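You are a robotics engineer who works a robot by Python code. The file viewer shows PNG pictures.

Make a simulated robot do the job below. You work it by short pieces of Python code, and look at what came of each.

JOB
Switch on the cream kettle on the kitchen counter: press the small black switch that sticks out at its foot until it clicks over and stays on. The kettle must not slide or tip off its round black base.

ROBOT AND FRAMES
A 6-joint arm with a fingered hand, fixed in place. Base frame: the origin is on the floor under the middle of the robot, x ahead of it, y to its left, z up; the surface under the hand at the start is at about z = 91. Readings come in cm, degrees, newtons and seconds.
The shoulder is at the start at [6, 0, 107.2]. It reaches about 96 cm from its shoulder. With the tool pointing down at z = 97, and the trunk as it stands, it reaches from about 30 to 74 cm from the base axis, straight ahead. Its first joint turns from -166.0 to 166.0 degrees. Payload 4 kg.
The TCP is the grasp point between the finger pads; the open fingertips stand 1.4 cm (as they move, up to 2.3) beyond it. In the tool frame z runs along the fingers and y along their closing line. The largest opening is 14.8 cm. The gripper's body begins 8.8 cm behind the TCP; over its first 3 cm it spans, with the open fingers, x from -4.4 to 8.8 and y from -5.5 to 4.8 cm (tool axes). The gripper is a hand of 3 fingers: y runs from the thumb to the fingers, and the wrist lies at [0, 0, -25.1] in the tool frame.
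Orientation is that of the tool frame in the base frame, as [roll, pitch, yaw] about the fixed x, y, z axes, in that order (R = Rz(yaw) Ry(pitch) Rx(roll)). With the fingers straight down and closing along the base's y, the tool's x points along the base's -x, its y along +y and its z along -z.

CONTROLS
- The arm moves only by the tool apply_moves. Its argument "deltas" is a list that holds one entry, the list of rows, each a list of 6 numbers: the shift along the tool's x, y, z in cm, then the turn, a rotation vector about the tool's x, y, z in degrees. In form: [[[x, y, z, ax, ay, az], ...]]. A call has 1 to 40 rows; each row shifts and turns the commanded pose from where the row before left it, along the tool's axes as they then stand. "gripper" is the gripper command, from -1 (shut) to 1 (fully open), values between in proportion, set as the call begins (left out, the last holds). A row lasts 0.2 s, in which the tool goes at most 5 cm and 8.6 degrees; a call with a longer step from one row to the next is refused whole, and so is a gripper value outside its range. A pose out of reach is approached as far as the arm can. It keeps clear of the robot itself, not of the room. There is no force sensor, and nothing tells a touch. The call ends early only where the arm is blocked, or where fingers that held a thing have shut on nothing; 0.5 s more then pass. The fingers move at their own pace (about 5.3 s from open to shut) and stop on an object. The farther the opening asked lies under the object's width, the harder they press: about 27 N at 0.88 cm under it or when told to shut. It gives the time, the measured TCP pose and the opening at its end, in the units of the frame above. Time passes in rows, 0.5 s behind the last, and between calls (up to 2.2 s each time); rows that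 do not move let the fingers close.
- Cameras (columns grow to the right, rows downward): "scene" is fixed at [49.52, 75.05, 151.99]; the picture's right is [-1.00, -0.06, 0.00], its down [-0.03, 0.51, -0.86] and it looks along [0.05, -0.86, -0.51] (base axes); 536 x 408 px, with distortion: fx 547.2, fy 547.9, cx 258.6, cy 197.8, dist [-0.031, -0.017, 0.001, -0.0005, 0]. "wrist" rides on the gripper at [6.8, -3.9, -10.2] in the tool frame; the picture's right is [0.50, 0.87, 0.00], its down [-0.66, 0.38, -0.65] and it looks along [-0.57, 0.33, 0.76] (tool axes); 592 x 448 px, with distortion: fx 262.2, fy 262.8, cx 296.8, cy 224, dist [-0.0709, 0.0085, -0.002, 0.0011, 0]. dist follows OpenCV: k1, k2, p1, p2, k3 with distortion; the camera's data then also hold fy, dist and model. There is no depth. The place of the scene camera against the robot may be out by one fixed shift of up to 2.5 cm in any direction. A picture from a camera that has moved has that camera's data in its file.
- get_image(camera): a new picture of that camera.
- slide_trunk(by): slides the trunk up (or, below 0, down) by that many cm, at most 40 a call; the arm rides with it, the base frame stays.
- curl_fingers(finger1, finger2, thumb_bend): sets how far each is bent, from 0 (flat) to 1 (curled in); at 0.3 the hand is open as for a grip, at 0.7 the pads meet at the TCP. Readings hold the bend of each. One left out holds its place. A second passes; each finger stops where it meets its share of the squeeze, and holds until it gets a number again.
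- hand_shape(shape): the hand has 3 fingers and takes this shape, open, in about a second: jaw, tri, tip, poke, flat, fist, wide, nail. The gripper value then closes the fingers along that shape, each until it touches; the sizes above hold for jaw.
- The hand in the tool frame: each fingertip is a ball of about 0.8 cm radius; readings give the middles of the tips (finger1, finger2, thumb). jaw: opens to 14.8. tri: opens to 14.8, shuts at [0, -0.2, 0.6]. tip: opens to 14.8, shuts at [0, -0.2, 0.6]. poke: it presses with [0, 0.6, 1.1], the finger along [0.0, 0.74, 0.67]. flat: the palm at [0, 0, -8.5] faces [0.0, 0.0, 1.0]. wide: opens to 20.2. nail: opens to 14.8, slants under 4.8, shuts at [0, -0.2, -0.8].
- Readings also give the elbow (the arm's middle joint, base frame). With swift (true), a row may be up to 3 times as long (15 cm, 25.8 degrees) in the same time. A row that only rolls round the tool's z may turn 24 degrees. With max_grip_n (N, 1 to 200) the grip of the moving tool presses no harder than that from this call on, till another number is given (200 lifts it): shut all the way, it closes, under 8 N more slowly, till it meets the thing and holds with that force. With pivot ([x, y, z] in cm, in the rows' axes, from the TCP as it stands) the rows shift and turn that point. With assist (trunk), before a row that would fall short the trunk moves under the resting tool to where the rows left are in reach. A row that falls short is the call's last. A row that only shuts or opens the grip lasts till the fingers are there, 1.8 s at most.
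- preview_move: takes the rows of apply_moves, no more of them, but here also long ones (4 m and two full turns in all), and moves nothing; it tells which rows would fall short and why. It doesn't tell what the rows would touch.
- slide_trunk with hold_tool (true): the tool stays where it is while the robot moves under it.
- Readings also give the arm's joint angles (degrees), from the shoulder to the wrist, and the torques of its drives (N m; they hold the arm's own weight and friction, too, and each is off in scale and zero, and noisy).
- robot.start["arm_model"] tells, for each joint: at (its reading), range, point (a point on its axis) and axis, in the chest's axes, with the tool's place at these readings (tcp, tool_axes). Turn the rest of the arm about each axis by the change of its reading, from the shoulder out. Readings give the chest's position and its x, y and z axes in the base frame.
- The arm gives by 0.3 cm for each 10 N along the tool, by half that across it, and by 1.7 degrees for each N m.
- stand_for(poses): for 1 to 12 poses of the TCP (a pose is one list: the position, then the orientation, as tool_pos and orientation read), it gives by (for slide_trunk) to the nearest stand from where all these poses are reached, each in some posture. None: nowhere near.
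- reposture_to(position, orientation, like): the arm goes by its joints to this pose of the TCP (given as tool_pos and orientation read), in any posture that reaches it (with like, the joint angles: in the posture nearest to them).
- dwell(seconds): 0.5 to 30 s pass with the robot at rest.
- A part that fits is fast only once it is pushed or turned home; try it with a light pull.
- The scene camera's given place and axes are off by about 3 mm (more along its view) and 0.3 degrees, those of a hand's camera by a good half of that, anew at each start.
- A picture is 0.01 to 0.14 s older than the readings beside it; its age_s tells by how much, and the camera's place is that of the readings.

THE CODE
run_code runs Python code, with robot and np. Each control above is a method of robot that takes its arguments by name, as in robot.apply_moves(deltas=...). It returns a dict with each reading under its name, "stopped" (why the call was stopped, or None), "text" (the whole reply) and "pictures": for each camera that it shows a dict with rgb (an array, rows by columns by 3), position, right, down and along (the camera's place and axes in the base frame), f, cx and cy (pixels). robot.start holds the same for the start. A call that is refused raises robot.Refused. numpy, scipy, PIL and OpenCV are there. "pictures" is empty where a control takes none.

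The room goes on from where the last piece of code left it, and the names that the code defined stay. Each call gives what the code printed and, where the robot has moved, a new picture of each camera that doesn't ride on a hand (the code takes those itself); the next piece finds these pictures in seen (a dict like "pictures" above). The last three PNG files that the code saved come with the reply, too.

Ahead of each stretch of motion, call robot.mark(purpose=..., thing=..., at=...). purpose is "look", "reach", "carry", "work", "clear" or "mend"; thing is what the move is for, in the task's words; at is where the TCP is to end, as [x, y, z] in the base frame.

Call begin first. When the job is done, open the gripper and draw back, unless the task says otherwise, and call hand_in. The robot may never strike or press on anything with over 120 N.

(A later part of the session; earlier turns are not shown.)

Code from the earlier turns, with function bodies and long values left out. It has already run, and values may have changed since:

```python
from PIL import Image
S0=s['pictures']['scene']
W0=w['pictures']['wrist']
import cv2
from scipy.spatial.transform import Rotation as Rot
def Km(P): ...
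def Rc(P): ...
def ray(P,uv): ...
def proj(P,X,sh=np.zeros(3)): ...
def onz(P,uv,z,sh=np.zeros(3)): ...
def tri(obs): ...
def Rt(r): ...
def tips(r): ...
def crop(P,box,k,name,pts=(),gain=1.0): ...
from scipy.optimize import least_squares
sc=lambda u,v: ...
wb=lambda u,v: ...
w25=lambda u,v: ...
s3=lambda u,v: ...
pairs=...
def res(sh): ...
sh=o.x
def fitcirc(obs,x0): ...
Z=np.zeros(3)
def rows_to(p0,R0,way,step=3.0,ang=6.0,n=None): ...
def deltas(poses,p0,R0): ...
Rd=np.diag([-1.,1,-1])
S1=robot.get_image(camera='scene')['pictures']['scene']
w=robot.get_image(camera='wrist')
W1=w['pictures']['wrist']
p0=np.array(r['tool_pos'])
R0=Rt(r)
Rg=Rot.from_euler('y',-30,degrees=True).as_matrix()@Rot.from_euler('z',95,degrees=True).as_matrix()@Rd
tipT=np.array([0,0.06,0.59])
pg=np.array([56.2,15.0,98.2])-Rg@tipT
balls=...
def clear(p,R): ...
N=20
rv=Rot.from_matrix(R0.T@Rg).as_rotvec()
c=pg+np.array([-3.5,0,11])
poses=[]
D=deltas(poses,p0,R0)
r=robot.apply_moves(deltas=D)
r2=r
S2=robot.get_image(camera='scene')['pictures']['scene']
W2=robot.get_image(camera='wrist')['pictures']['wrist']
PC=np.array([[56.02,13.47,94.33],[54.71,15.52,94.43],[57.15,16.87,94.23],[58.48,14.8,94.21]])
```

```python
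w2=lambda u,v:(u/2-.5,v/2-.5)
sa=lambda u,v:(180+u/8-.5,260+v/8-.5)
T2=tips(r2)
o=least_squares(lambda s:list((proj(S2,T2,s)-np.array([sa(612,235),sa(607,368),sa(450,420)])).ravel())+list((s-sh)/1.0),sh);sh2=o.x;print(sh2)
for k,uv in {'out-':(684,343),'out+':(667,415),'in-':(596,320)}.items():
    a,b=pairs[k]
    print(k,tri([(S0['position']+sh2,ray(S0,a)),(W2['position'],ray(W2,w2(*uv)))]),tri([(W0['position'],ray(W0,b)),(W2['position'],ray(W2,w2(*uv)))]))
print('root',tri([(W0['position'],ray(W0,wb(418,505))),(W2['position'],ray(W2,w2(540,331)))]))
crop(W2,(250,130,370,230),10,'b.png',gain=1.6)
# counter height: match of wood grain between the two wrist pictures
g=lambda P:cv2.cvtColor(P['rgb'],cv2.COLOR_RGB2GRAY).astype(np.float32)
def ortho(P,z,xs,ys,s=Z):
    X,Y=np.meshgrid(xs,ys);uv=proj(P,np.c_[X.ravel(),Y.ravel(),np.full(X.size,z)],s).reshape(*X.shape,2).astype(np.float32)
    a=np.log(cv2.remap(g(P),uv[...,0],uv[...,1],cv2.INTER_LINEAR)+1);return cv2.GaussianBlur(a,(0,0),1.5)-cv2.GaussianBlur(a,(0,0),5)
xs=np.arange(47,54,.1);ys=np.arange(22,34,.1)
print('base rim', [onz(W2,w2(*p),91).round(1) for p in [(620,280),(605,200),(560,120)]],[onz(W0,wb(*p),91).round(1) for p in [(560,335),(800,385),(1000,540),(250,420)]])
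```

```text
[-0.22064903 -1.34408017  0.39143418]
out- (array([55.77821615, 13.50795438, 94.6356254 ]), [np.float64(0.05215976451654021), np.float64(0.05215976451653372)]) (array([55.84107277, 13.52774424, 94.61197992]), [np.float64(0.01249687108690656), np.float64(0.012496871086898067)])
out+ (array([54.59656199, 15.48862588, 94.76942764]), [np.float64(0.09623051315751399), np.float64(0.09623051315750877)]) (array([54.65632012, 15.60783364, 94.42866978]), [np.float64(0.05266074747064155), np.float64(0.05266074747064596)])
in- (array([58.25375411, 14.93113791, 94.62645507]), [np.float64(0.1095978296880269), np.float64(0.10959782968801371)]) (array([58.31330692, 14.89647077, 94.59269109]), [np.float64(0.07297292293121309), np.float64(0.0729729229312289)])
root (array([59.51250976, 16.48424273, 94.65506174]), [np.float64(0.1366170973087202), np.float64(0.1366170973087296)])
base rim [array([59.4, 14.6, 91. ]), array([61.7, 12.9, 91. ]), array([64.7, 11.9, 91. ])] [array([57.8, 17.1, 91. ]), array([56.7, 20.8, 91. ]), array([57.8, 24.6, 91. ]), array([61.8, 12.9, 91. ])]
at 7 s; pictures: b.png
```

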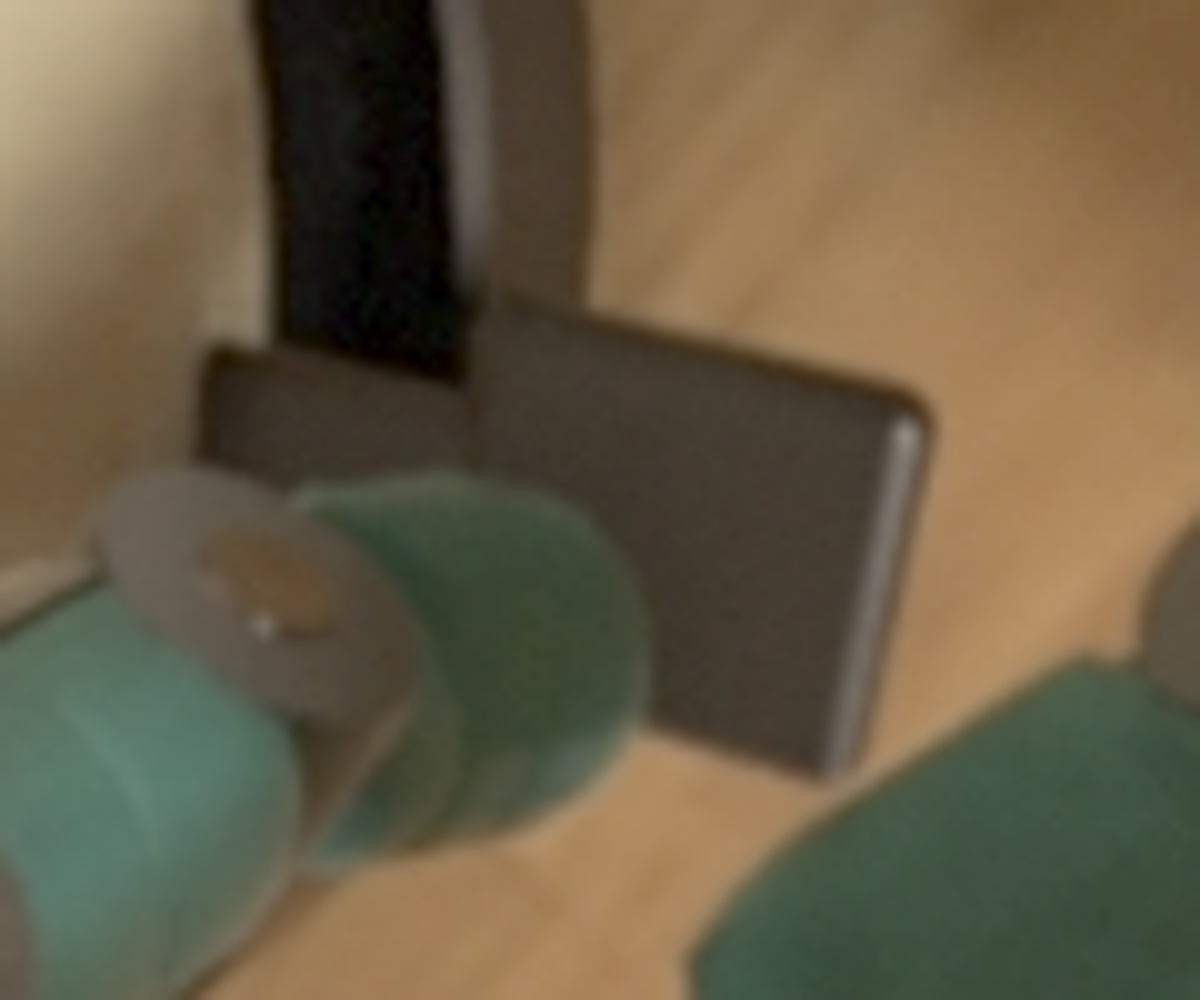

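```python
def shift(vs):
    return robot.apply_moves(deltas=[[[*map(float,Rg.T@np.array(v)),0,0,0] for v in vs]])
robot.mark(purpose='work',thing='small black switch of the cream kettle',at=[56.0,15.1,95.25])
r=shift([(0.02,0.02,-d) for d in (0.4,0.7,0.6)]+[(0,0,-d) for d in (0.5,0.35,0.3,0.25,0.2)]);print(r['text']);r3=r;print(tips(r))
S3=robot.get_image(camera='scene')['pictures']['scene'];W3=robot.get_image(camera='wrist')['pictures']['wrist']
crop(S3,(180,260,310,390),8,'a.png',gain=1.4);crop(W3,(220,130,370,260),8,'b.png',proj(W3,[[55.8,13.52,94.62],[54.62,15.55,94.6],[58.28,14.9,94.6],[59.51,16.48,94.65]]),gain=1.6)
```

```text
time: 8.9
tool_pos: [55.97, 14.86, 95.57]
orientation: [-150.0, -2.5, -85.8]
width: 0.0
shape: poke
bend: [0.78, 0.78, 0.9]
fingertips: [[1.57, 1.05, -3.28], [-1.59, 0.9, -3.21], [-0.06, 0.02, 0.68]]
joint angles: [-21.8, 24.8, 0.0, 121.6, -67.2, 13.9, -106.1]
joint torques: [-0.97, -11.53, -0.55, -3.1, -0.1, -0.13, 0.03]
elbow: [24.31, 7.19, 141.22]
joints allow a turn about the tool's z of: [280.0, -70.0]
trunk travel left (down, up): [-50.3, 8.7]
chest position: [0.04, 0.08, 107.12]
chest axes: [[1.0, 0.0, 0.0], [0.0, 1.0, -0.0005], [0.0, 0.0005, 1.0]]
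[[53.53499682 13.20973067 97.95184186]
 [53.46819941 16.37094761 97.82836913]
 [56.28933606 14.917361   94.96905558]]
at 9 s; pictures: scene, a.png, b.png
```

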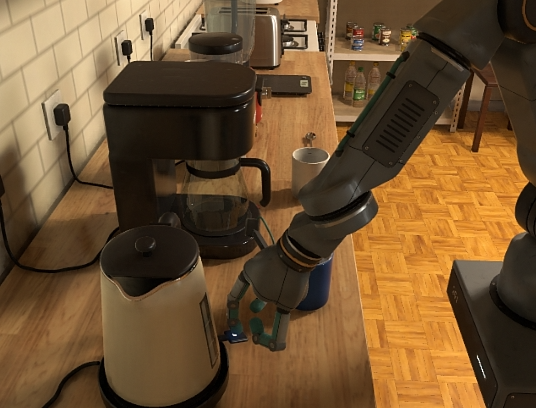

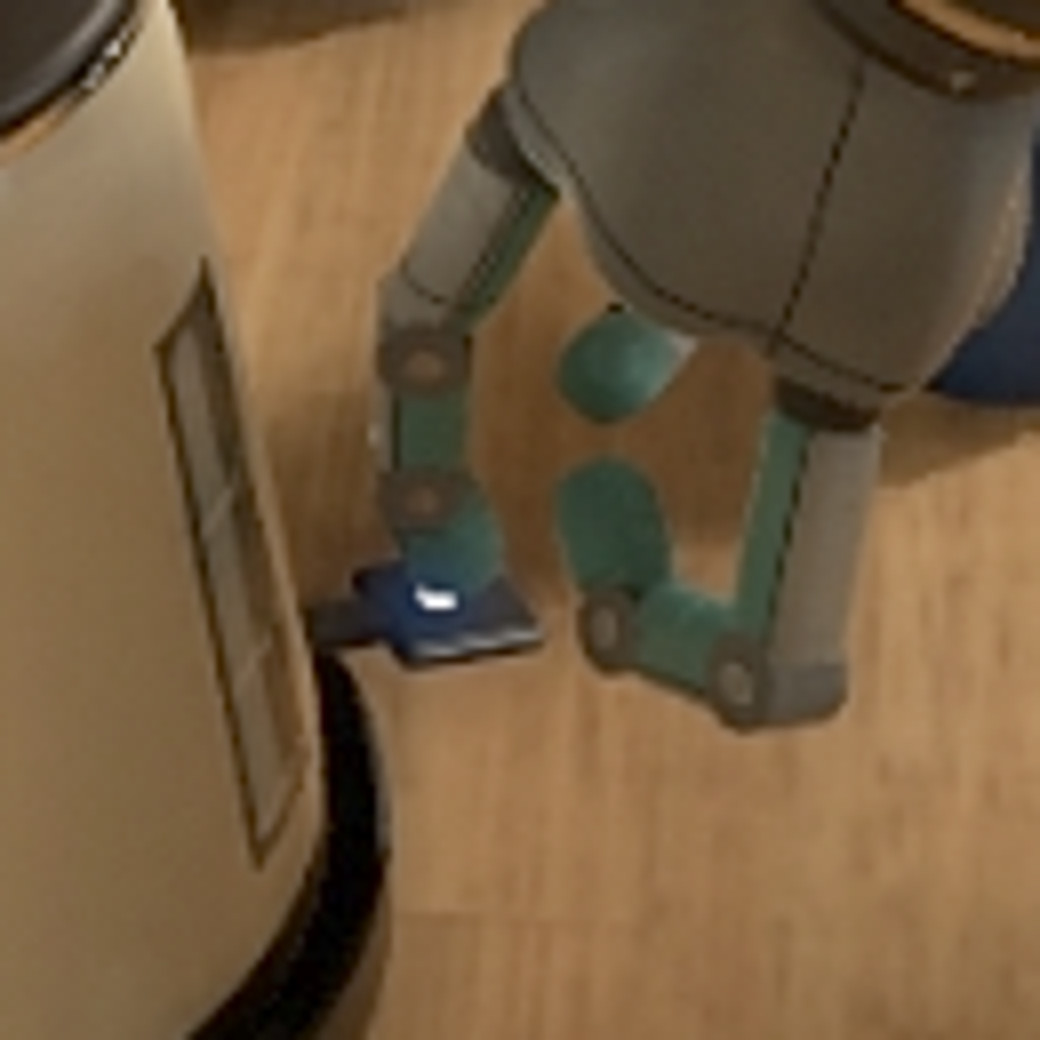

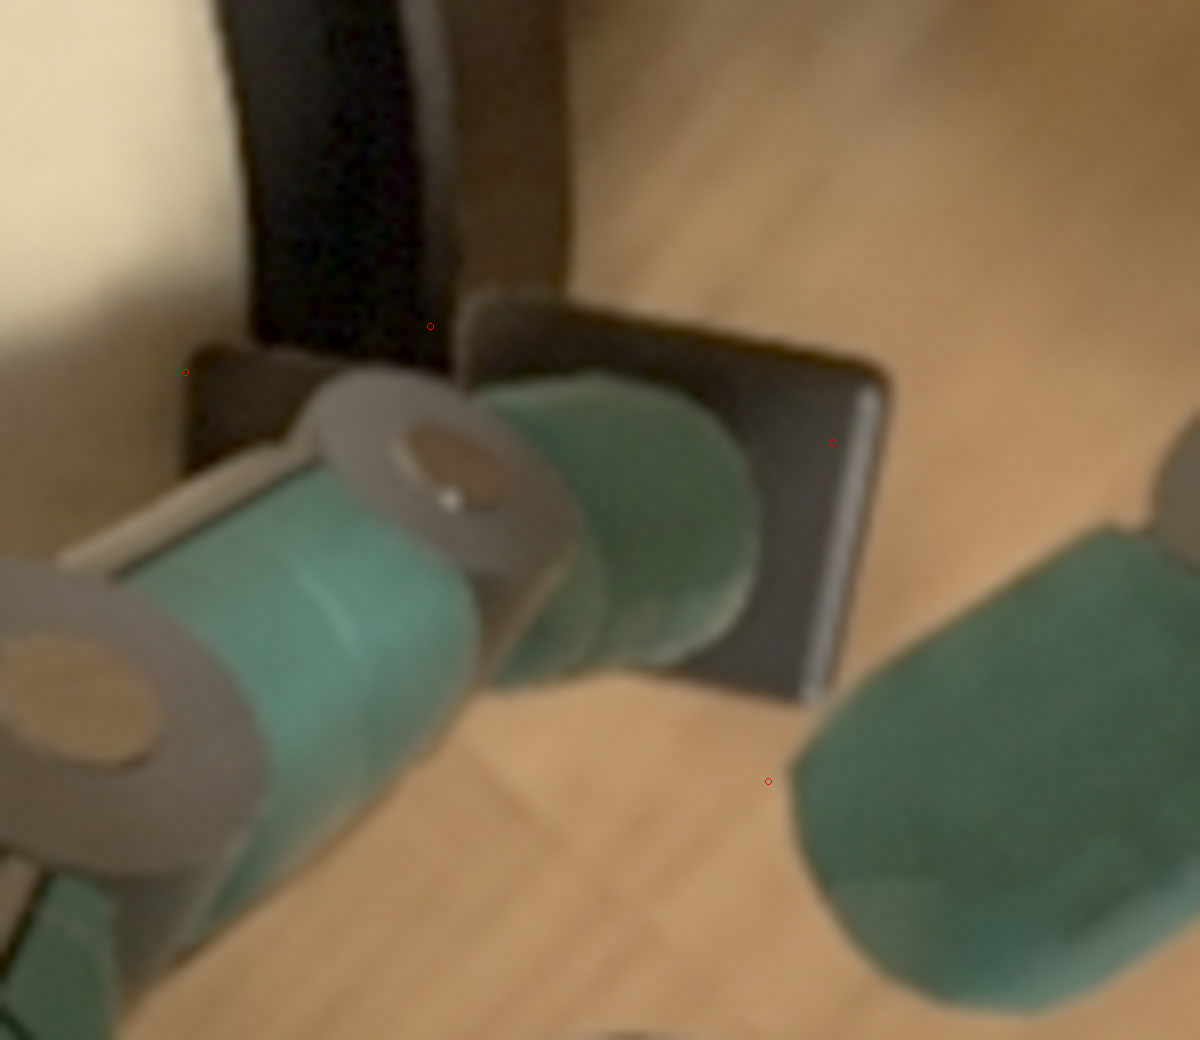

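```python
e=np.array([-9,1.5,17.]);c=np.array([0,0,8.]);N=10
pts=[]
for i in range(N+1):
    t=i/N;s_=t*t*(3-2*t);pts.append(2*s_*(1-s_)*c+s_*s_*e)
robot.mark(purpose='clear',thing='small black switch of the cream kettle',at=[float(x) for x in np.array(r['tool_pos'])+e])
r=shift(np.diff(pts,axis=0));print(r['text'])
S4=robot.get_image(camera='scene')['pictures']['scene'];W4=robot.get_image(camera='wrist')['pictures']['wrist']
crop(S4,(80,210,340,408),5,'a.png',gain=1.3);crop(W4,(0,0,592,448),2,'b.png',gain=1.2)
Image.fromarray(np.dstack([g(S0),g(S4),g(S4)]).astype(np.uint8)).resize((1072,816),Image.BICUBIC).save('c.png')
```

```text
time: 11.3
tool_pos: [47.0, 16.5, 112.55]
orientation: [-150.0, -2.4, -85.8]
width: 0.0
shape: poke
bend: [0.78, 0.78, 0.9]
fingertips: [[1.57, 1.05, -3.28], [-1.59, 0.9, -3.21], [-0.06, 0.02, 0.68]]
joint angles: [-30.1, 0.1, 0.0, 119.4, -36.0, 42.5, -148.8]
joint torques: [-0.2, -8.54, -0.59, -6.49, -0.22, -0.15, -0.01]
elbow: [9.12, 2.16, 146.43]
joints allow a turn about the tool's z of: [320.0, -20.0]
trunk travel left (down, up): [-50.3, 8.7]
chest position: [0.03, 0.1, 107.11]
chest axes: [[1.0, 0.0, 0.0001], [0.0, 1.0, -0.0006], [-0.0001, 0.0006, 1.0]]
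at 11 s; pictures: scene, a.png, b.png, c.png
```

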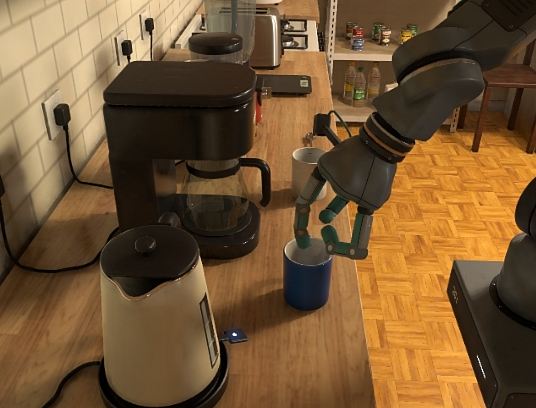

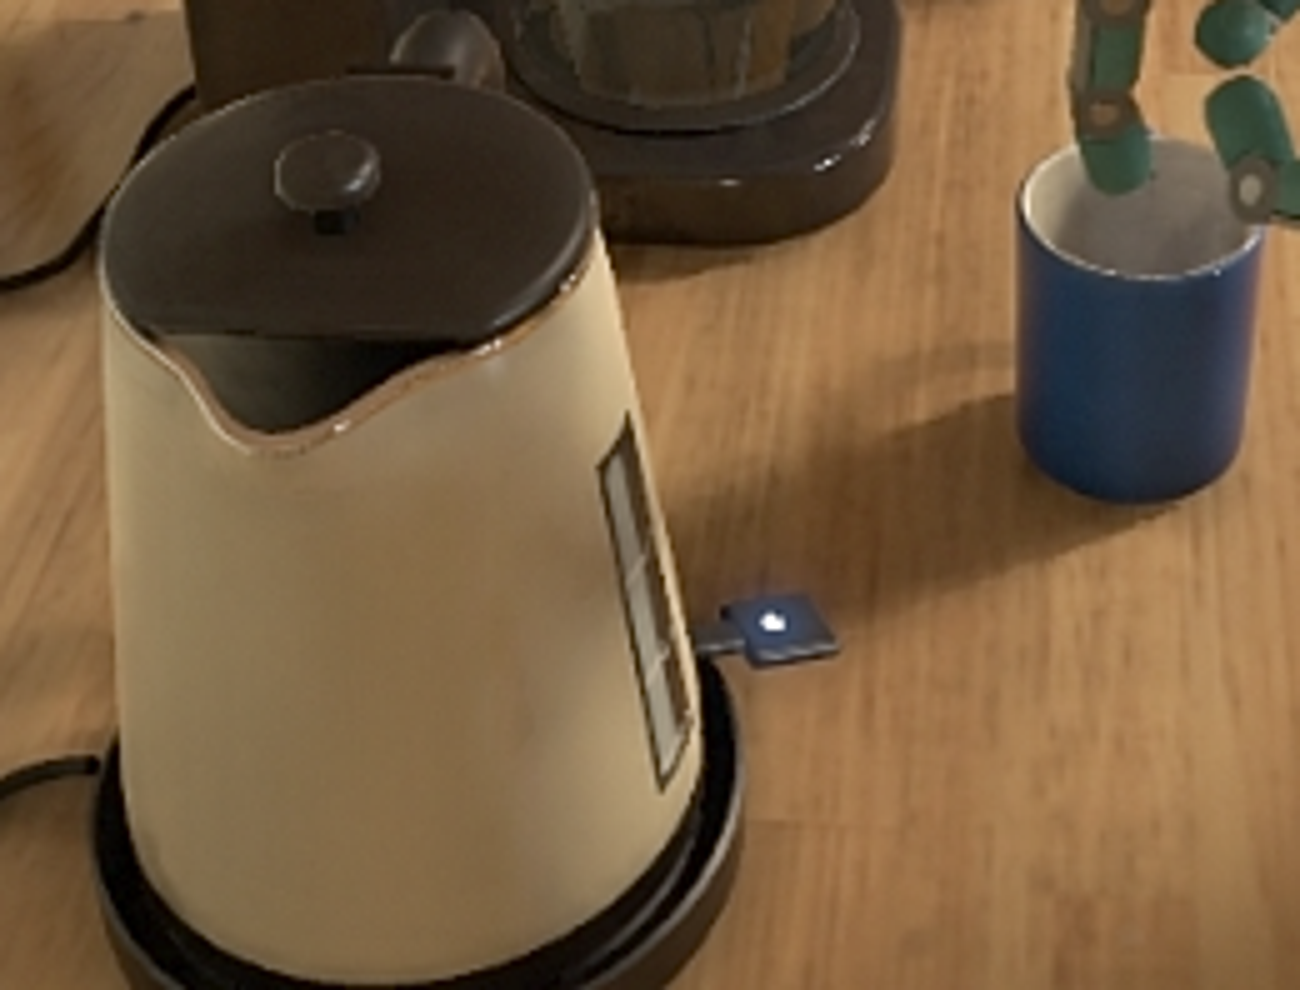

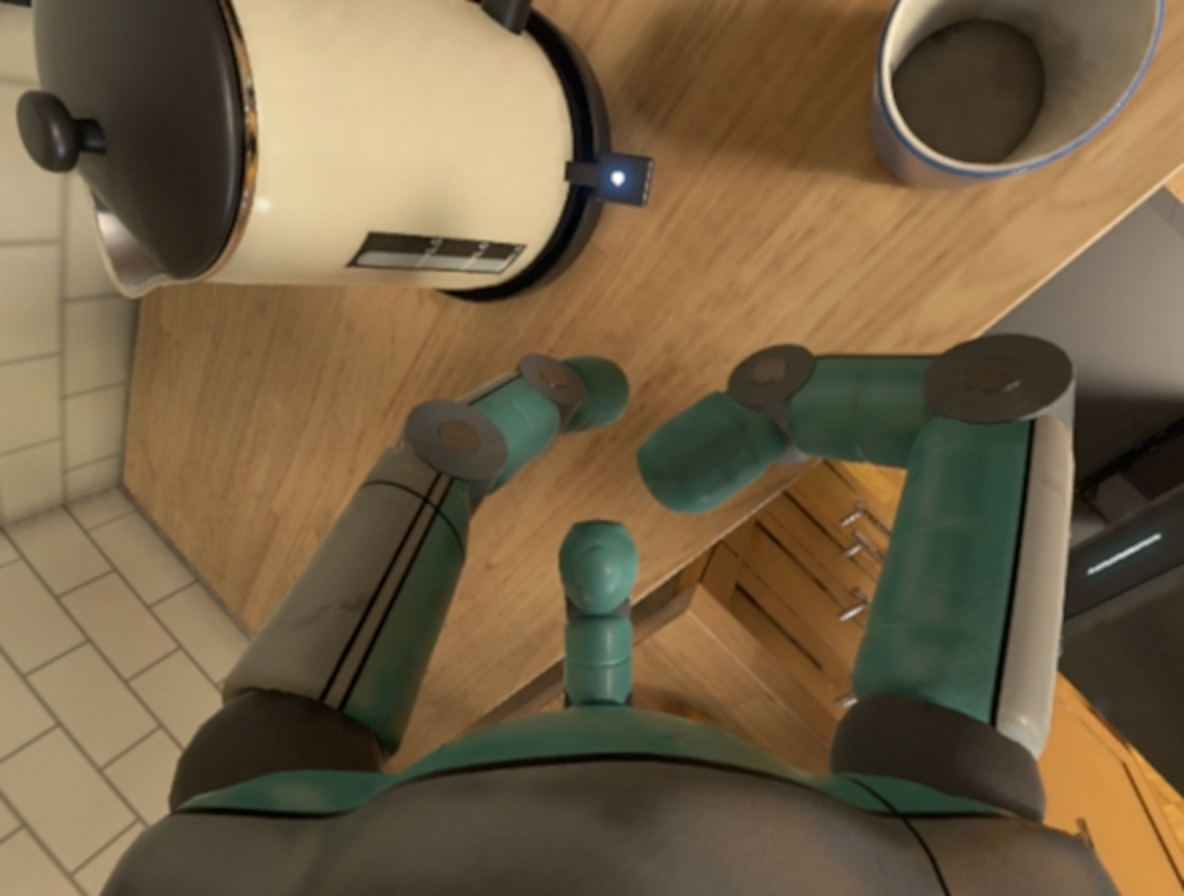

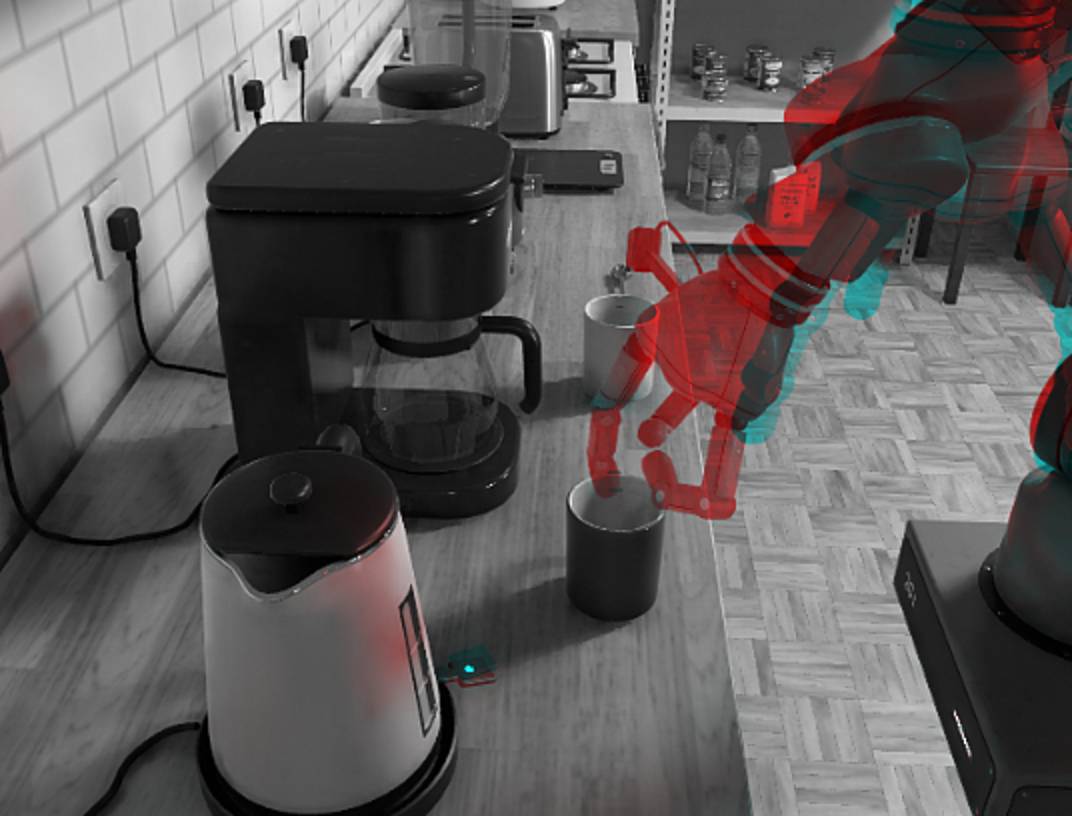

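```python
robot.mark(purpose='clear',thing='cream kettle',at=r['tool_pos'])
r=robot.hand_shape(shape='jaw');print(r['text']);print(tips(r))
W5=robot.get_image(camera='wrist')['pictures']['wrist'];crop(W5,(0,0,592,448),2,'b.png')
```

```text
time: 12.2
tool_pos: [47.01, 16.51, 112.55]
orientation: [-150.0, -2.4, -85.8]
width: 14.61
shape: jaw
bend: [0.31, 0.31, 0.3]
fingertips: [[6.9, 3.96, 0.62], [-7.03, 4.13, 0.7], [-0.03, -8.08, 0.65]]
joint angles: [-30.0, 0.1, 0.0, 119.3, -35.9, 42.6, -148.9]
joint torques: [0.2, -8.39, -0.64, -6.27, -0.3, -0.25, 0.02]
elbow: [9.12, 2.16, 146.43]
trunk travel left (down, up): [-50.3, 8.7]
chest position: [0.03, 0.1, 107.11]
chest axes: [[1.0, 0.0, 0.0001], [0.0, 1.0, -0.0007], [-0.0001, 0.0007, 1.0]]
[[ 44.41153626   9.30098737 110.32421404]
 [ 43.28575987  23.16709565 109.58673948]
 [ 54.29996148  17.22139293 116.02277722]]
at 12 s; pictures: scene, b.png
```

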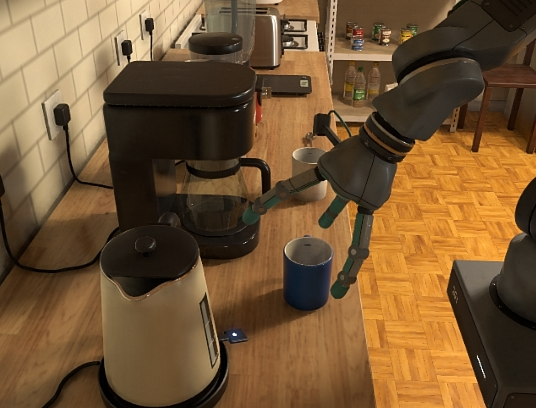

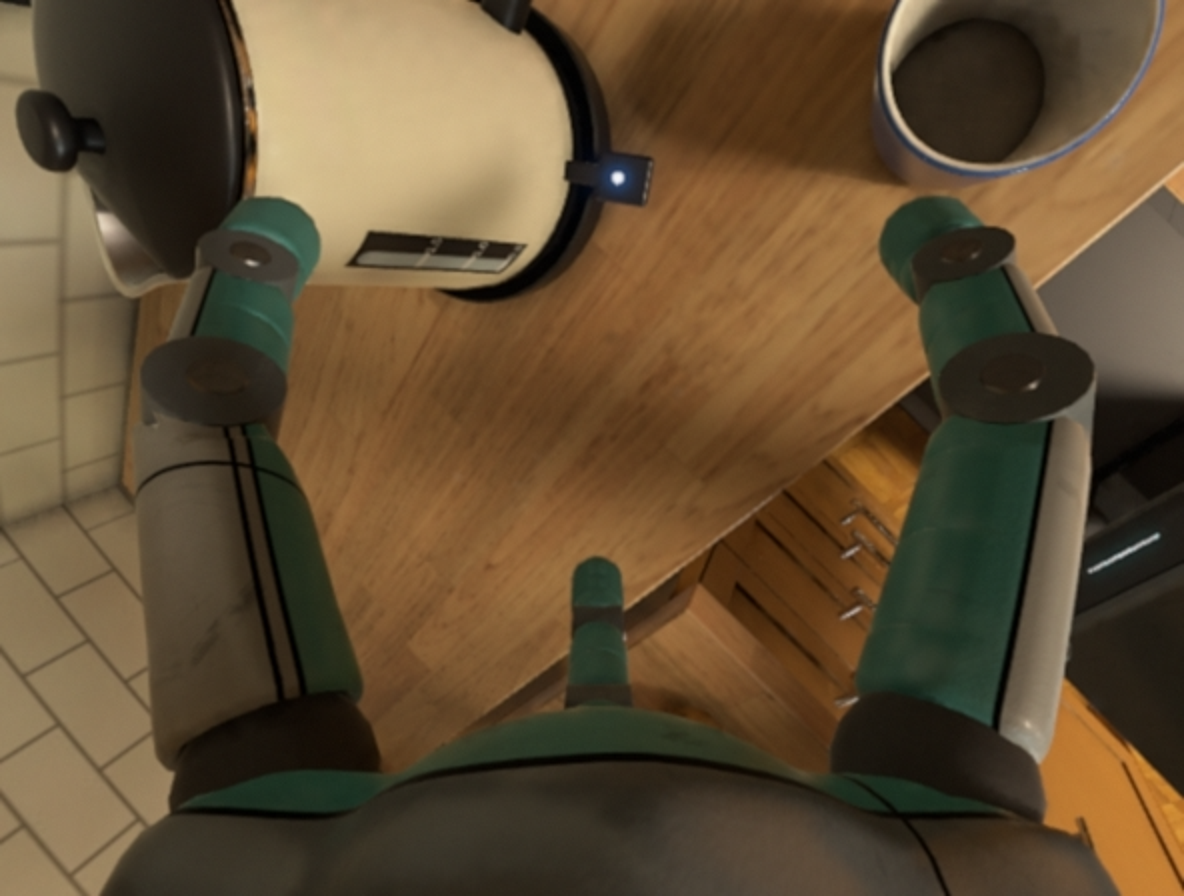

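Request:
hand_in()

```text
Handed in.
```

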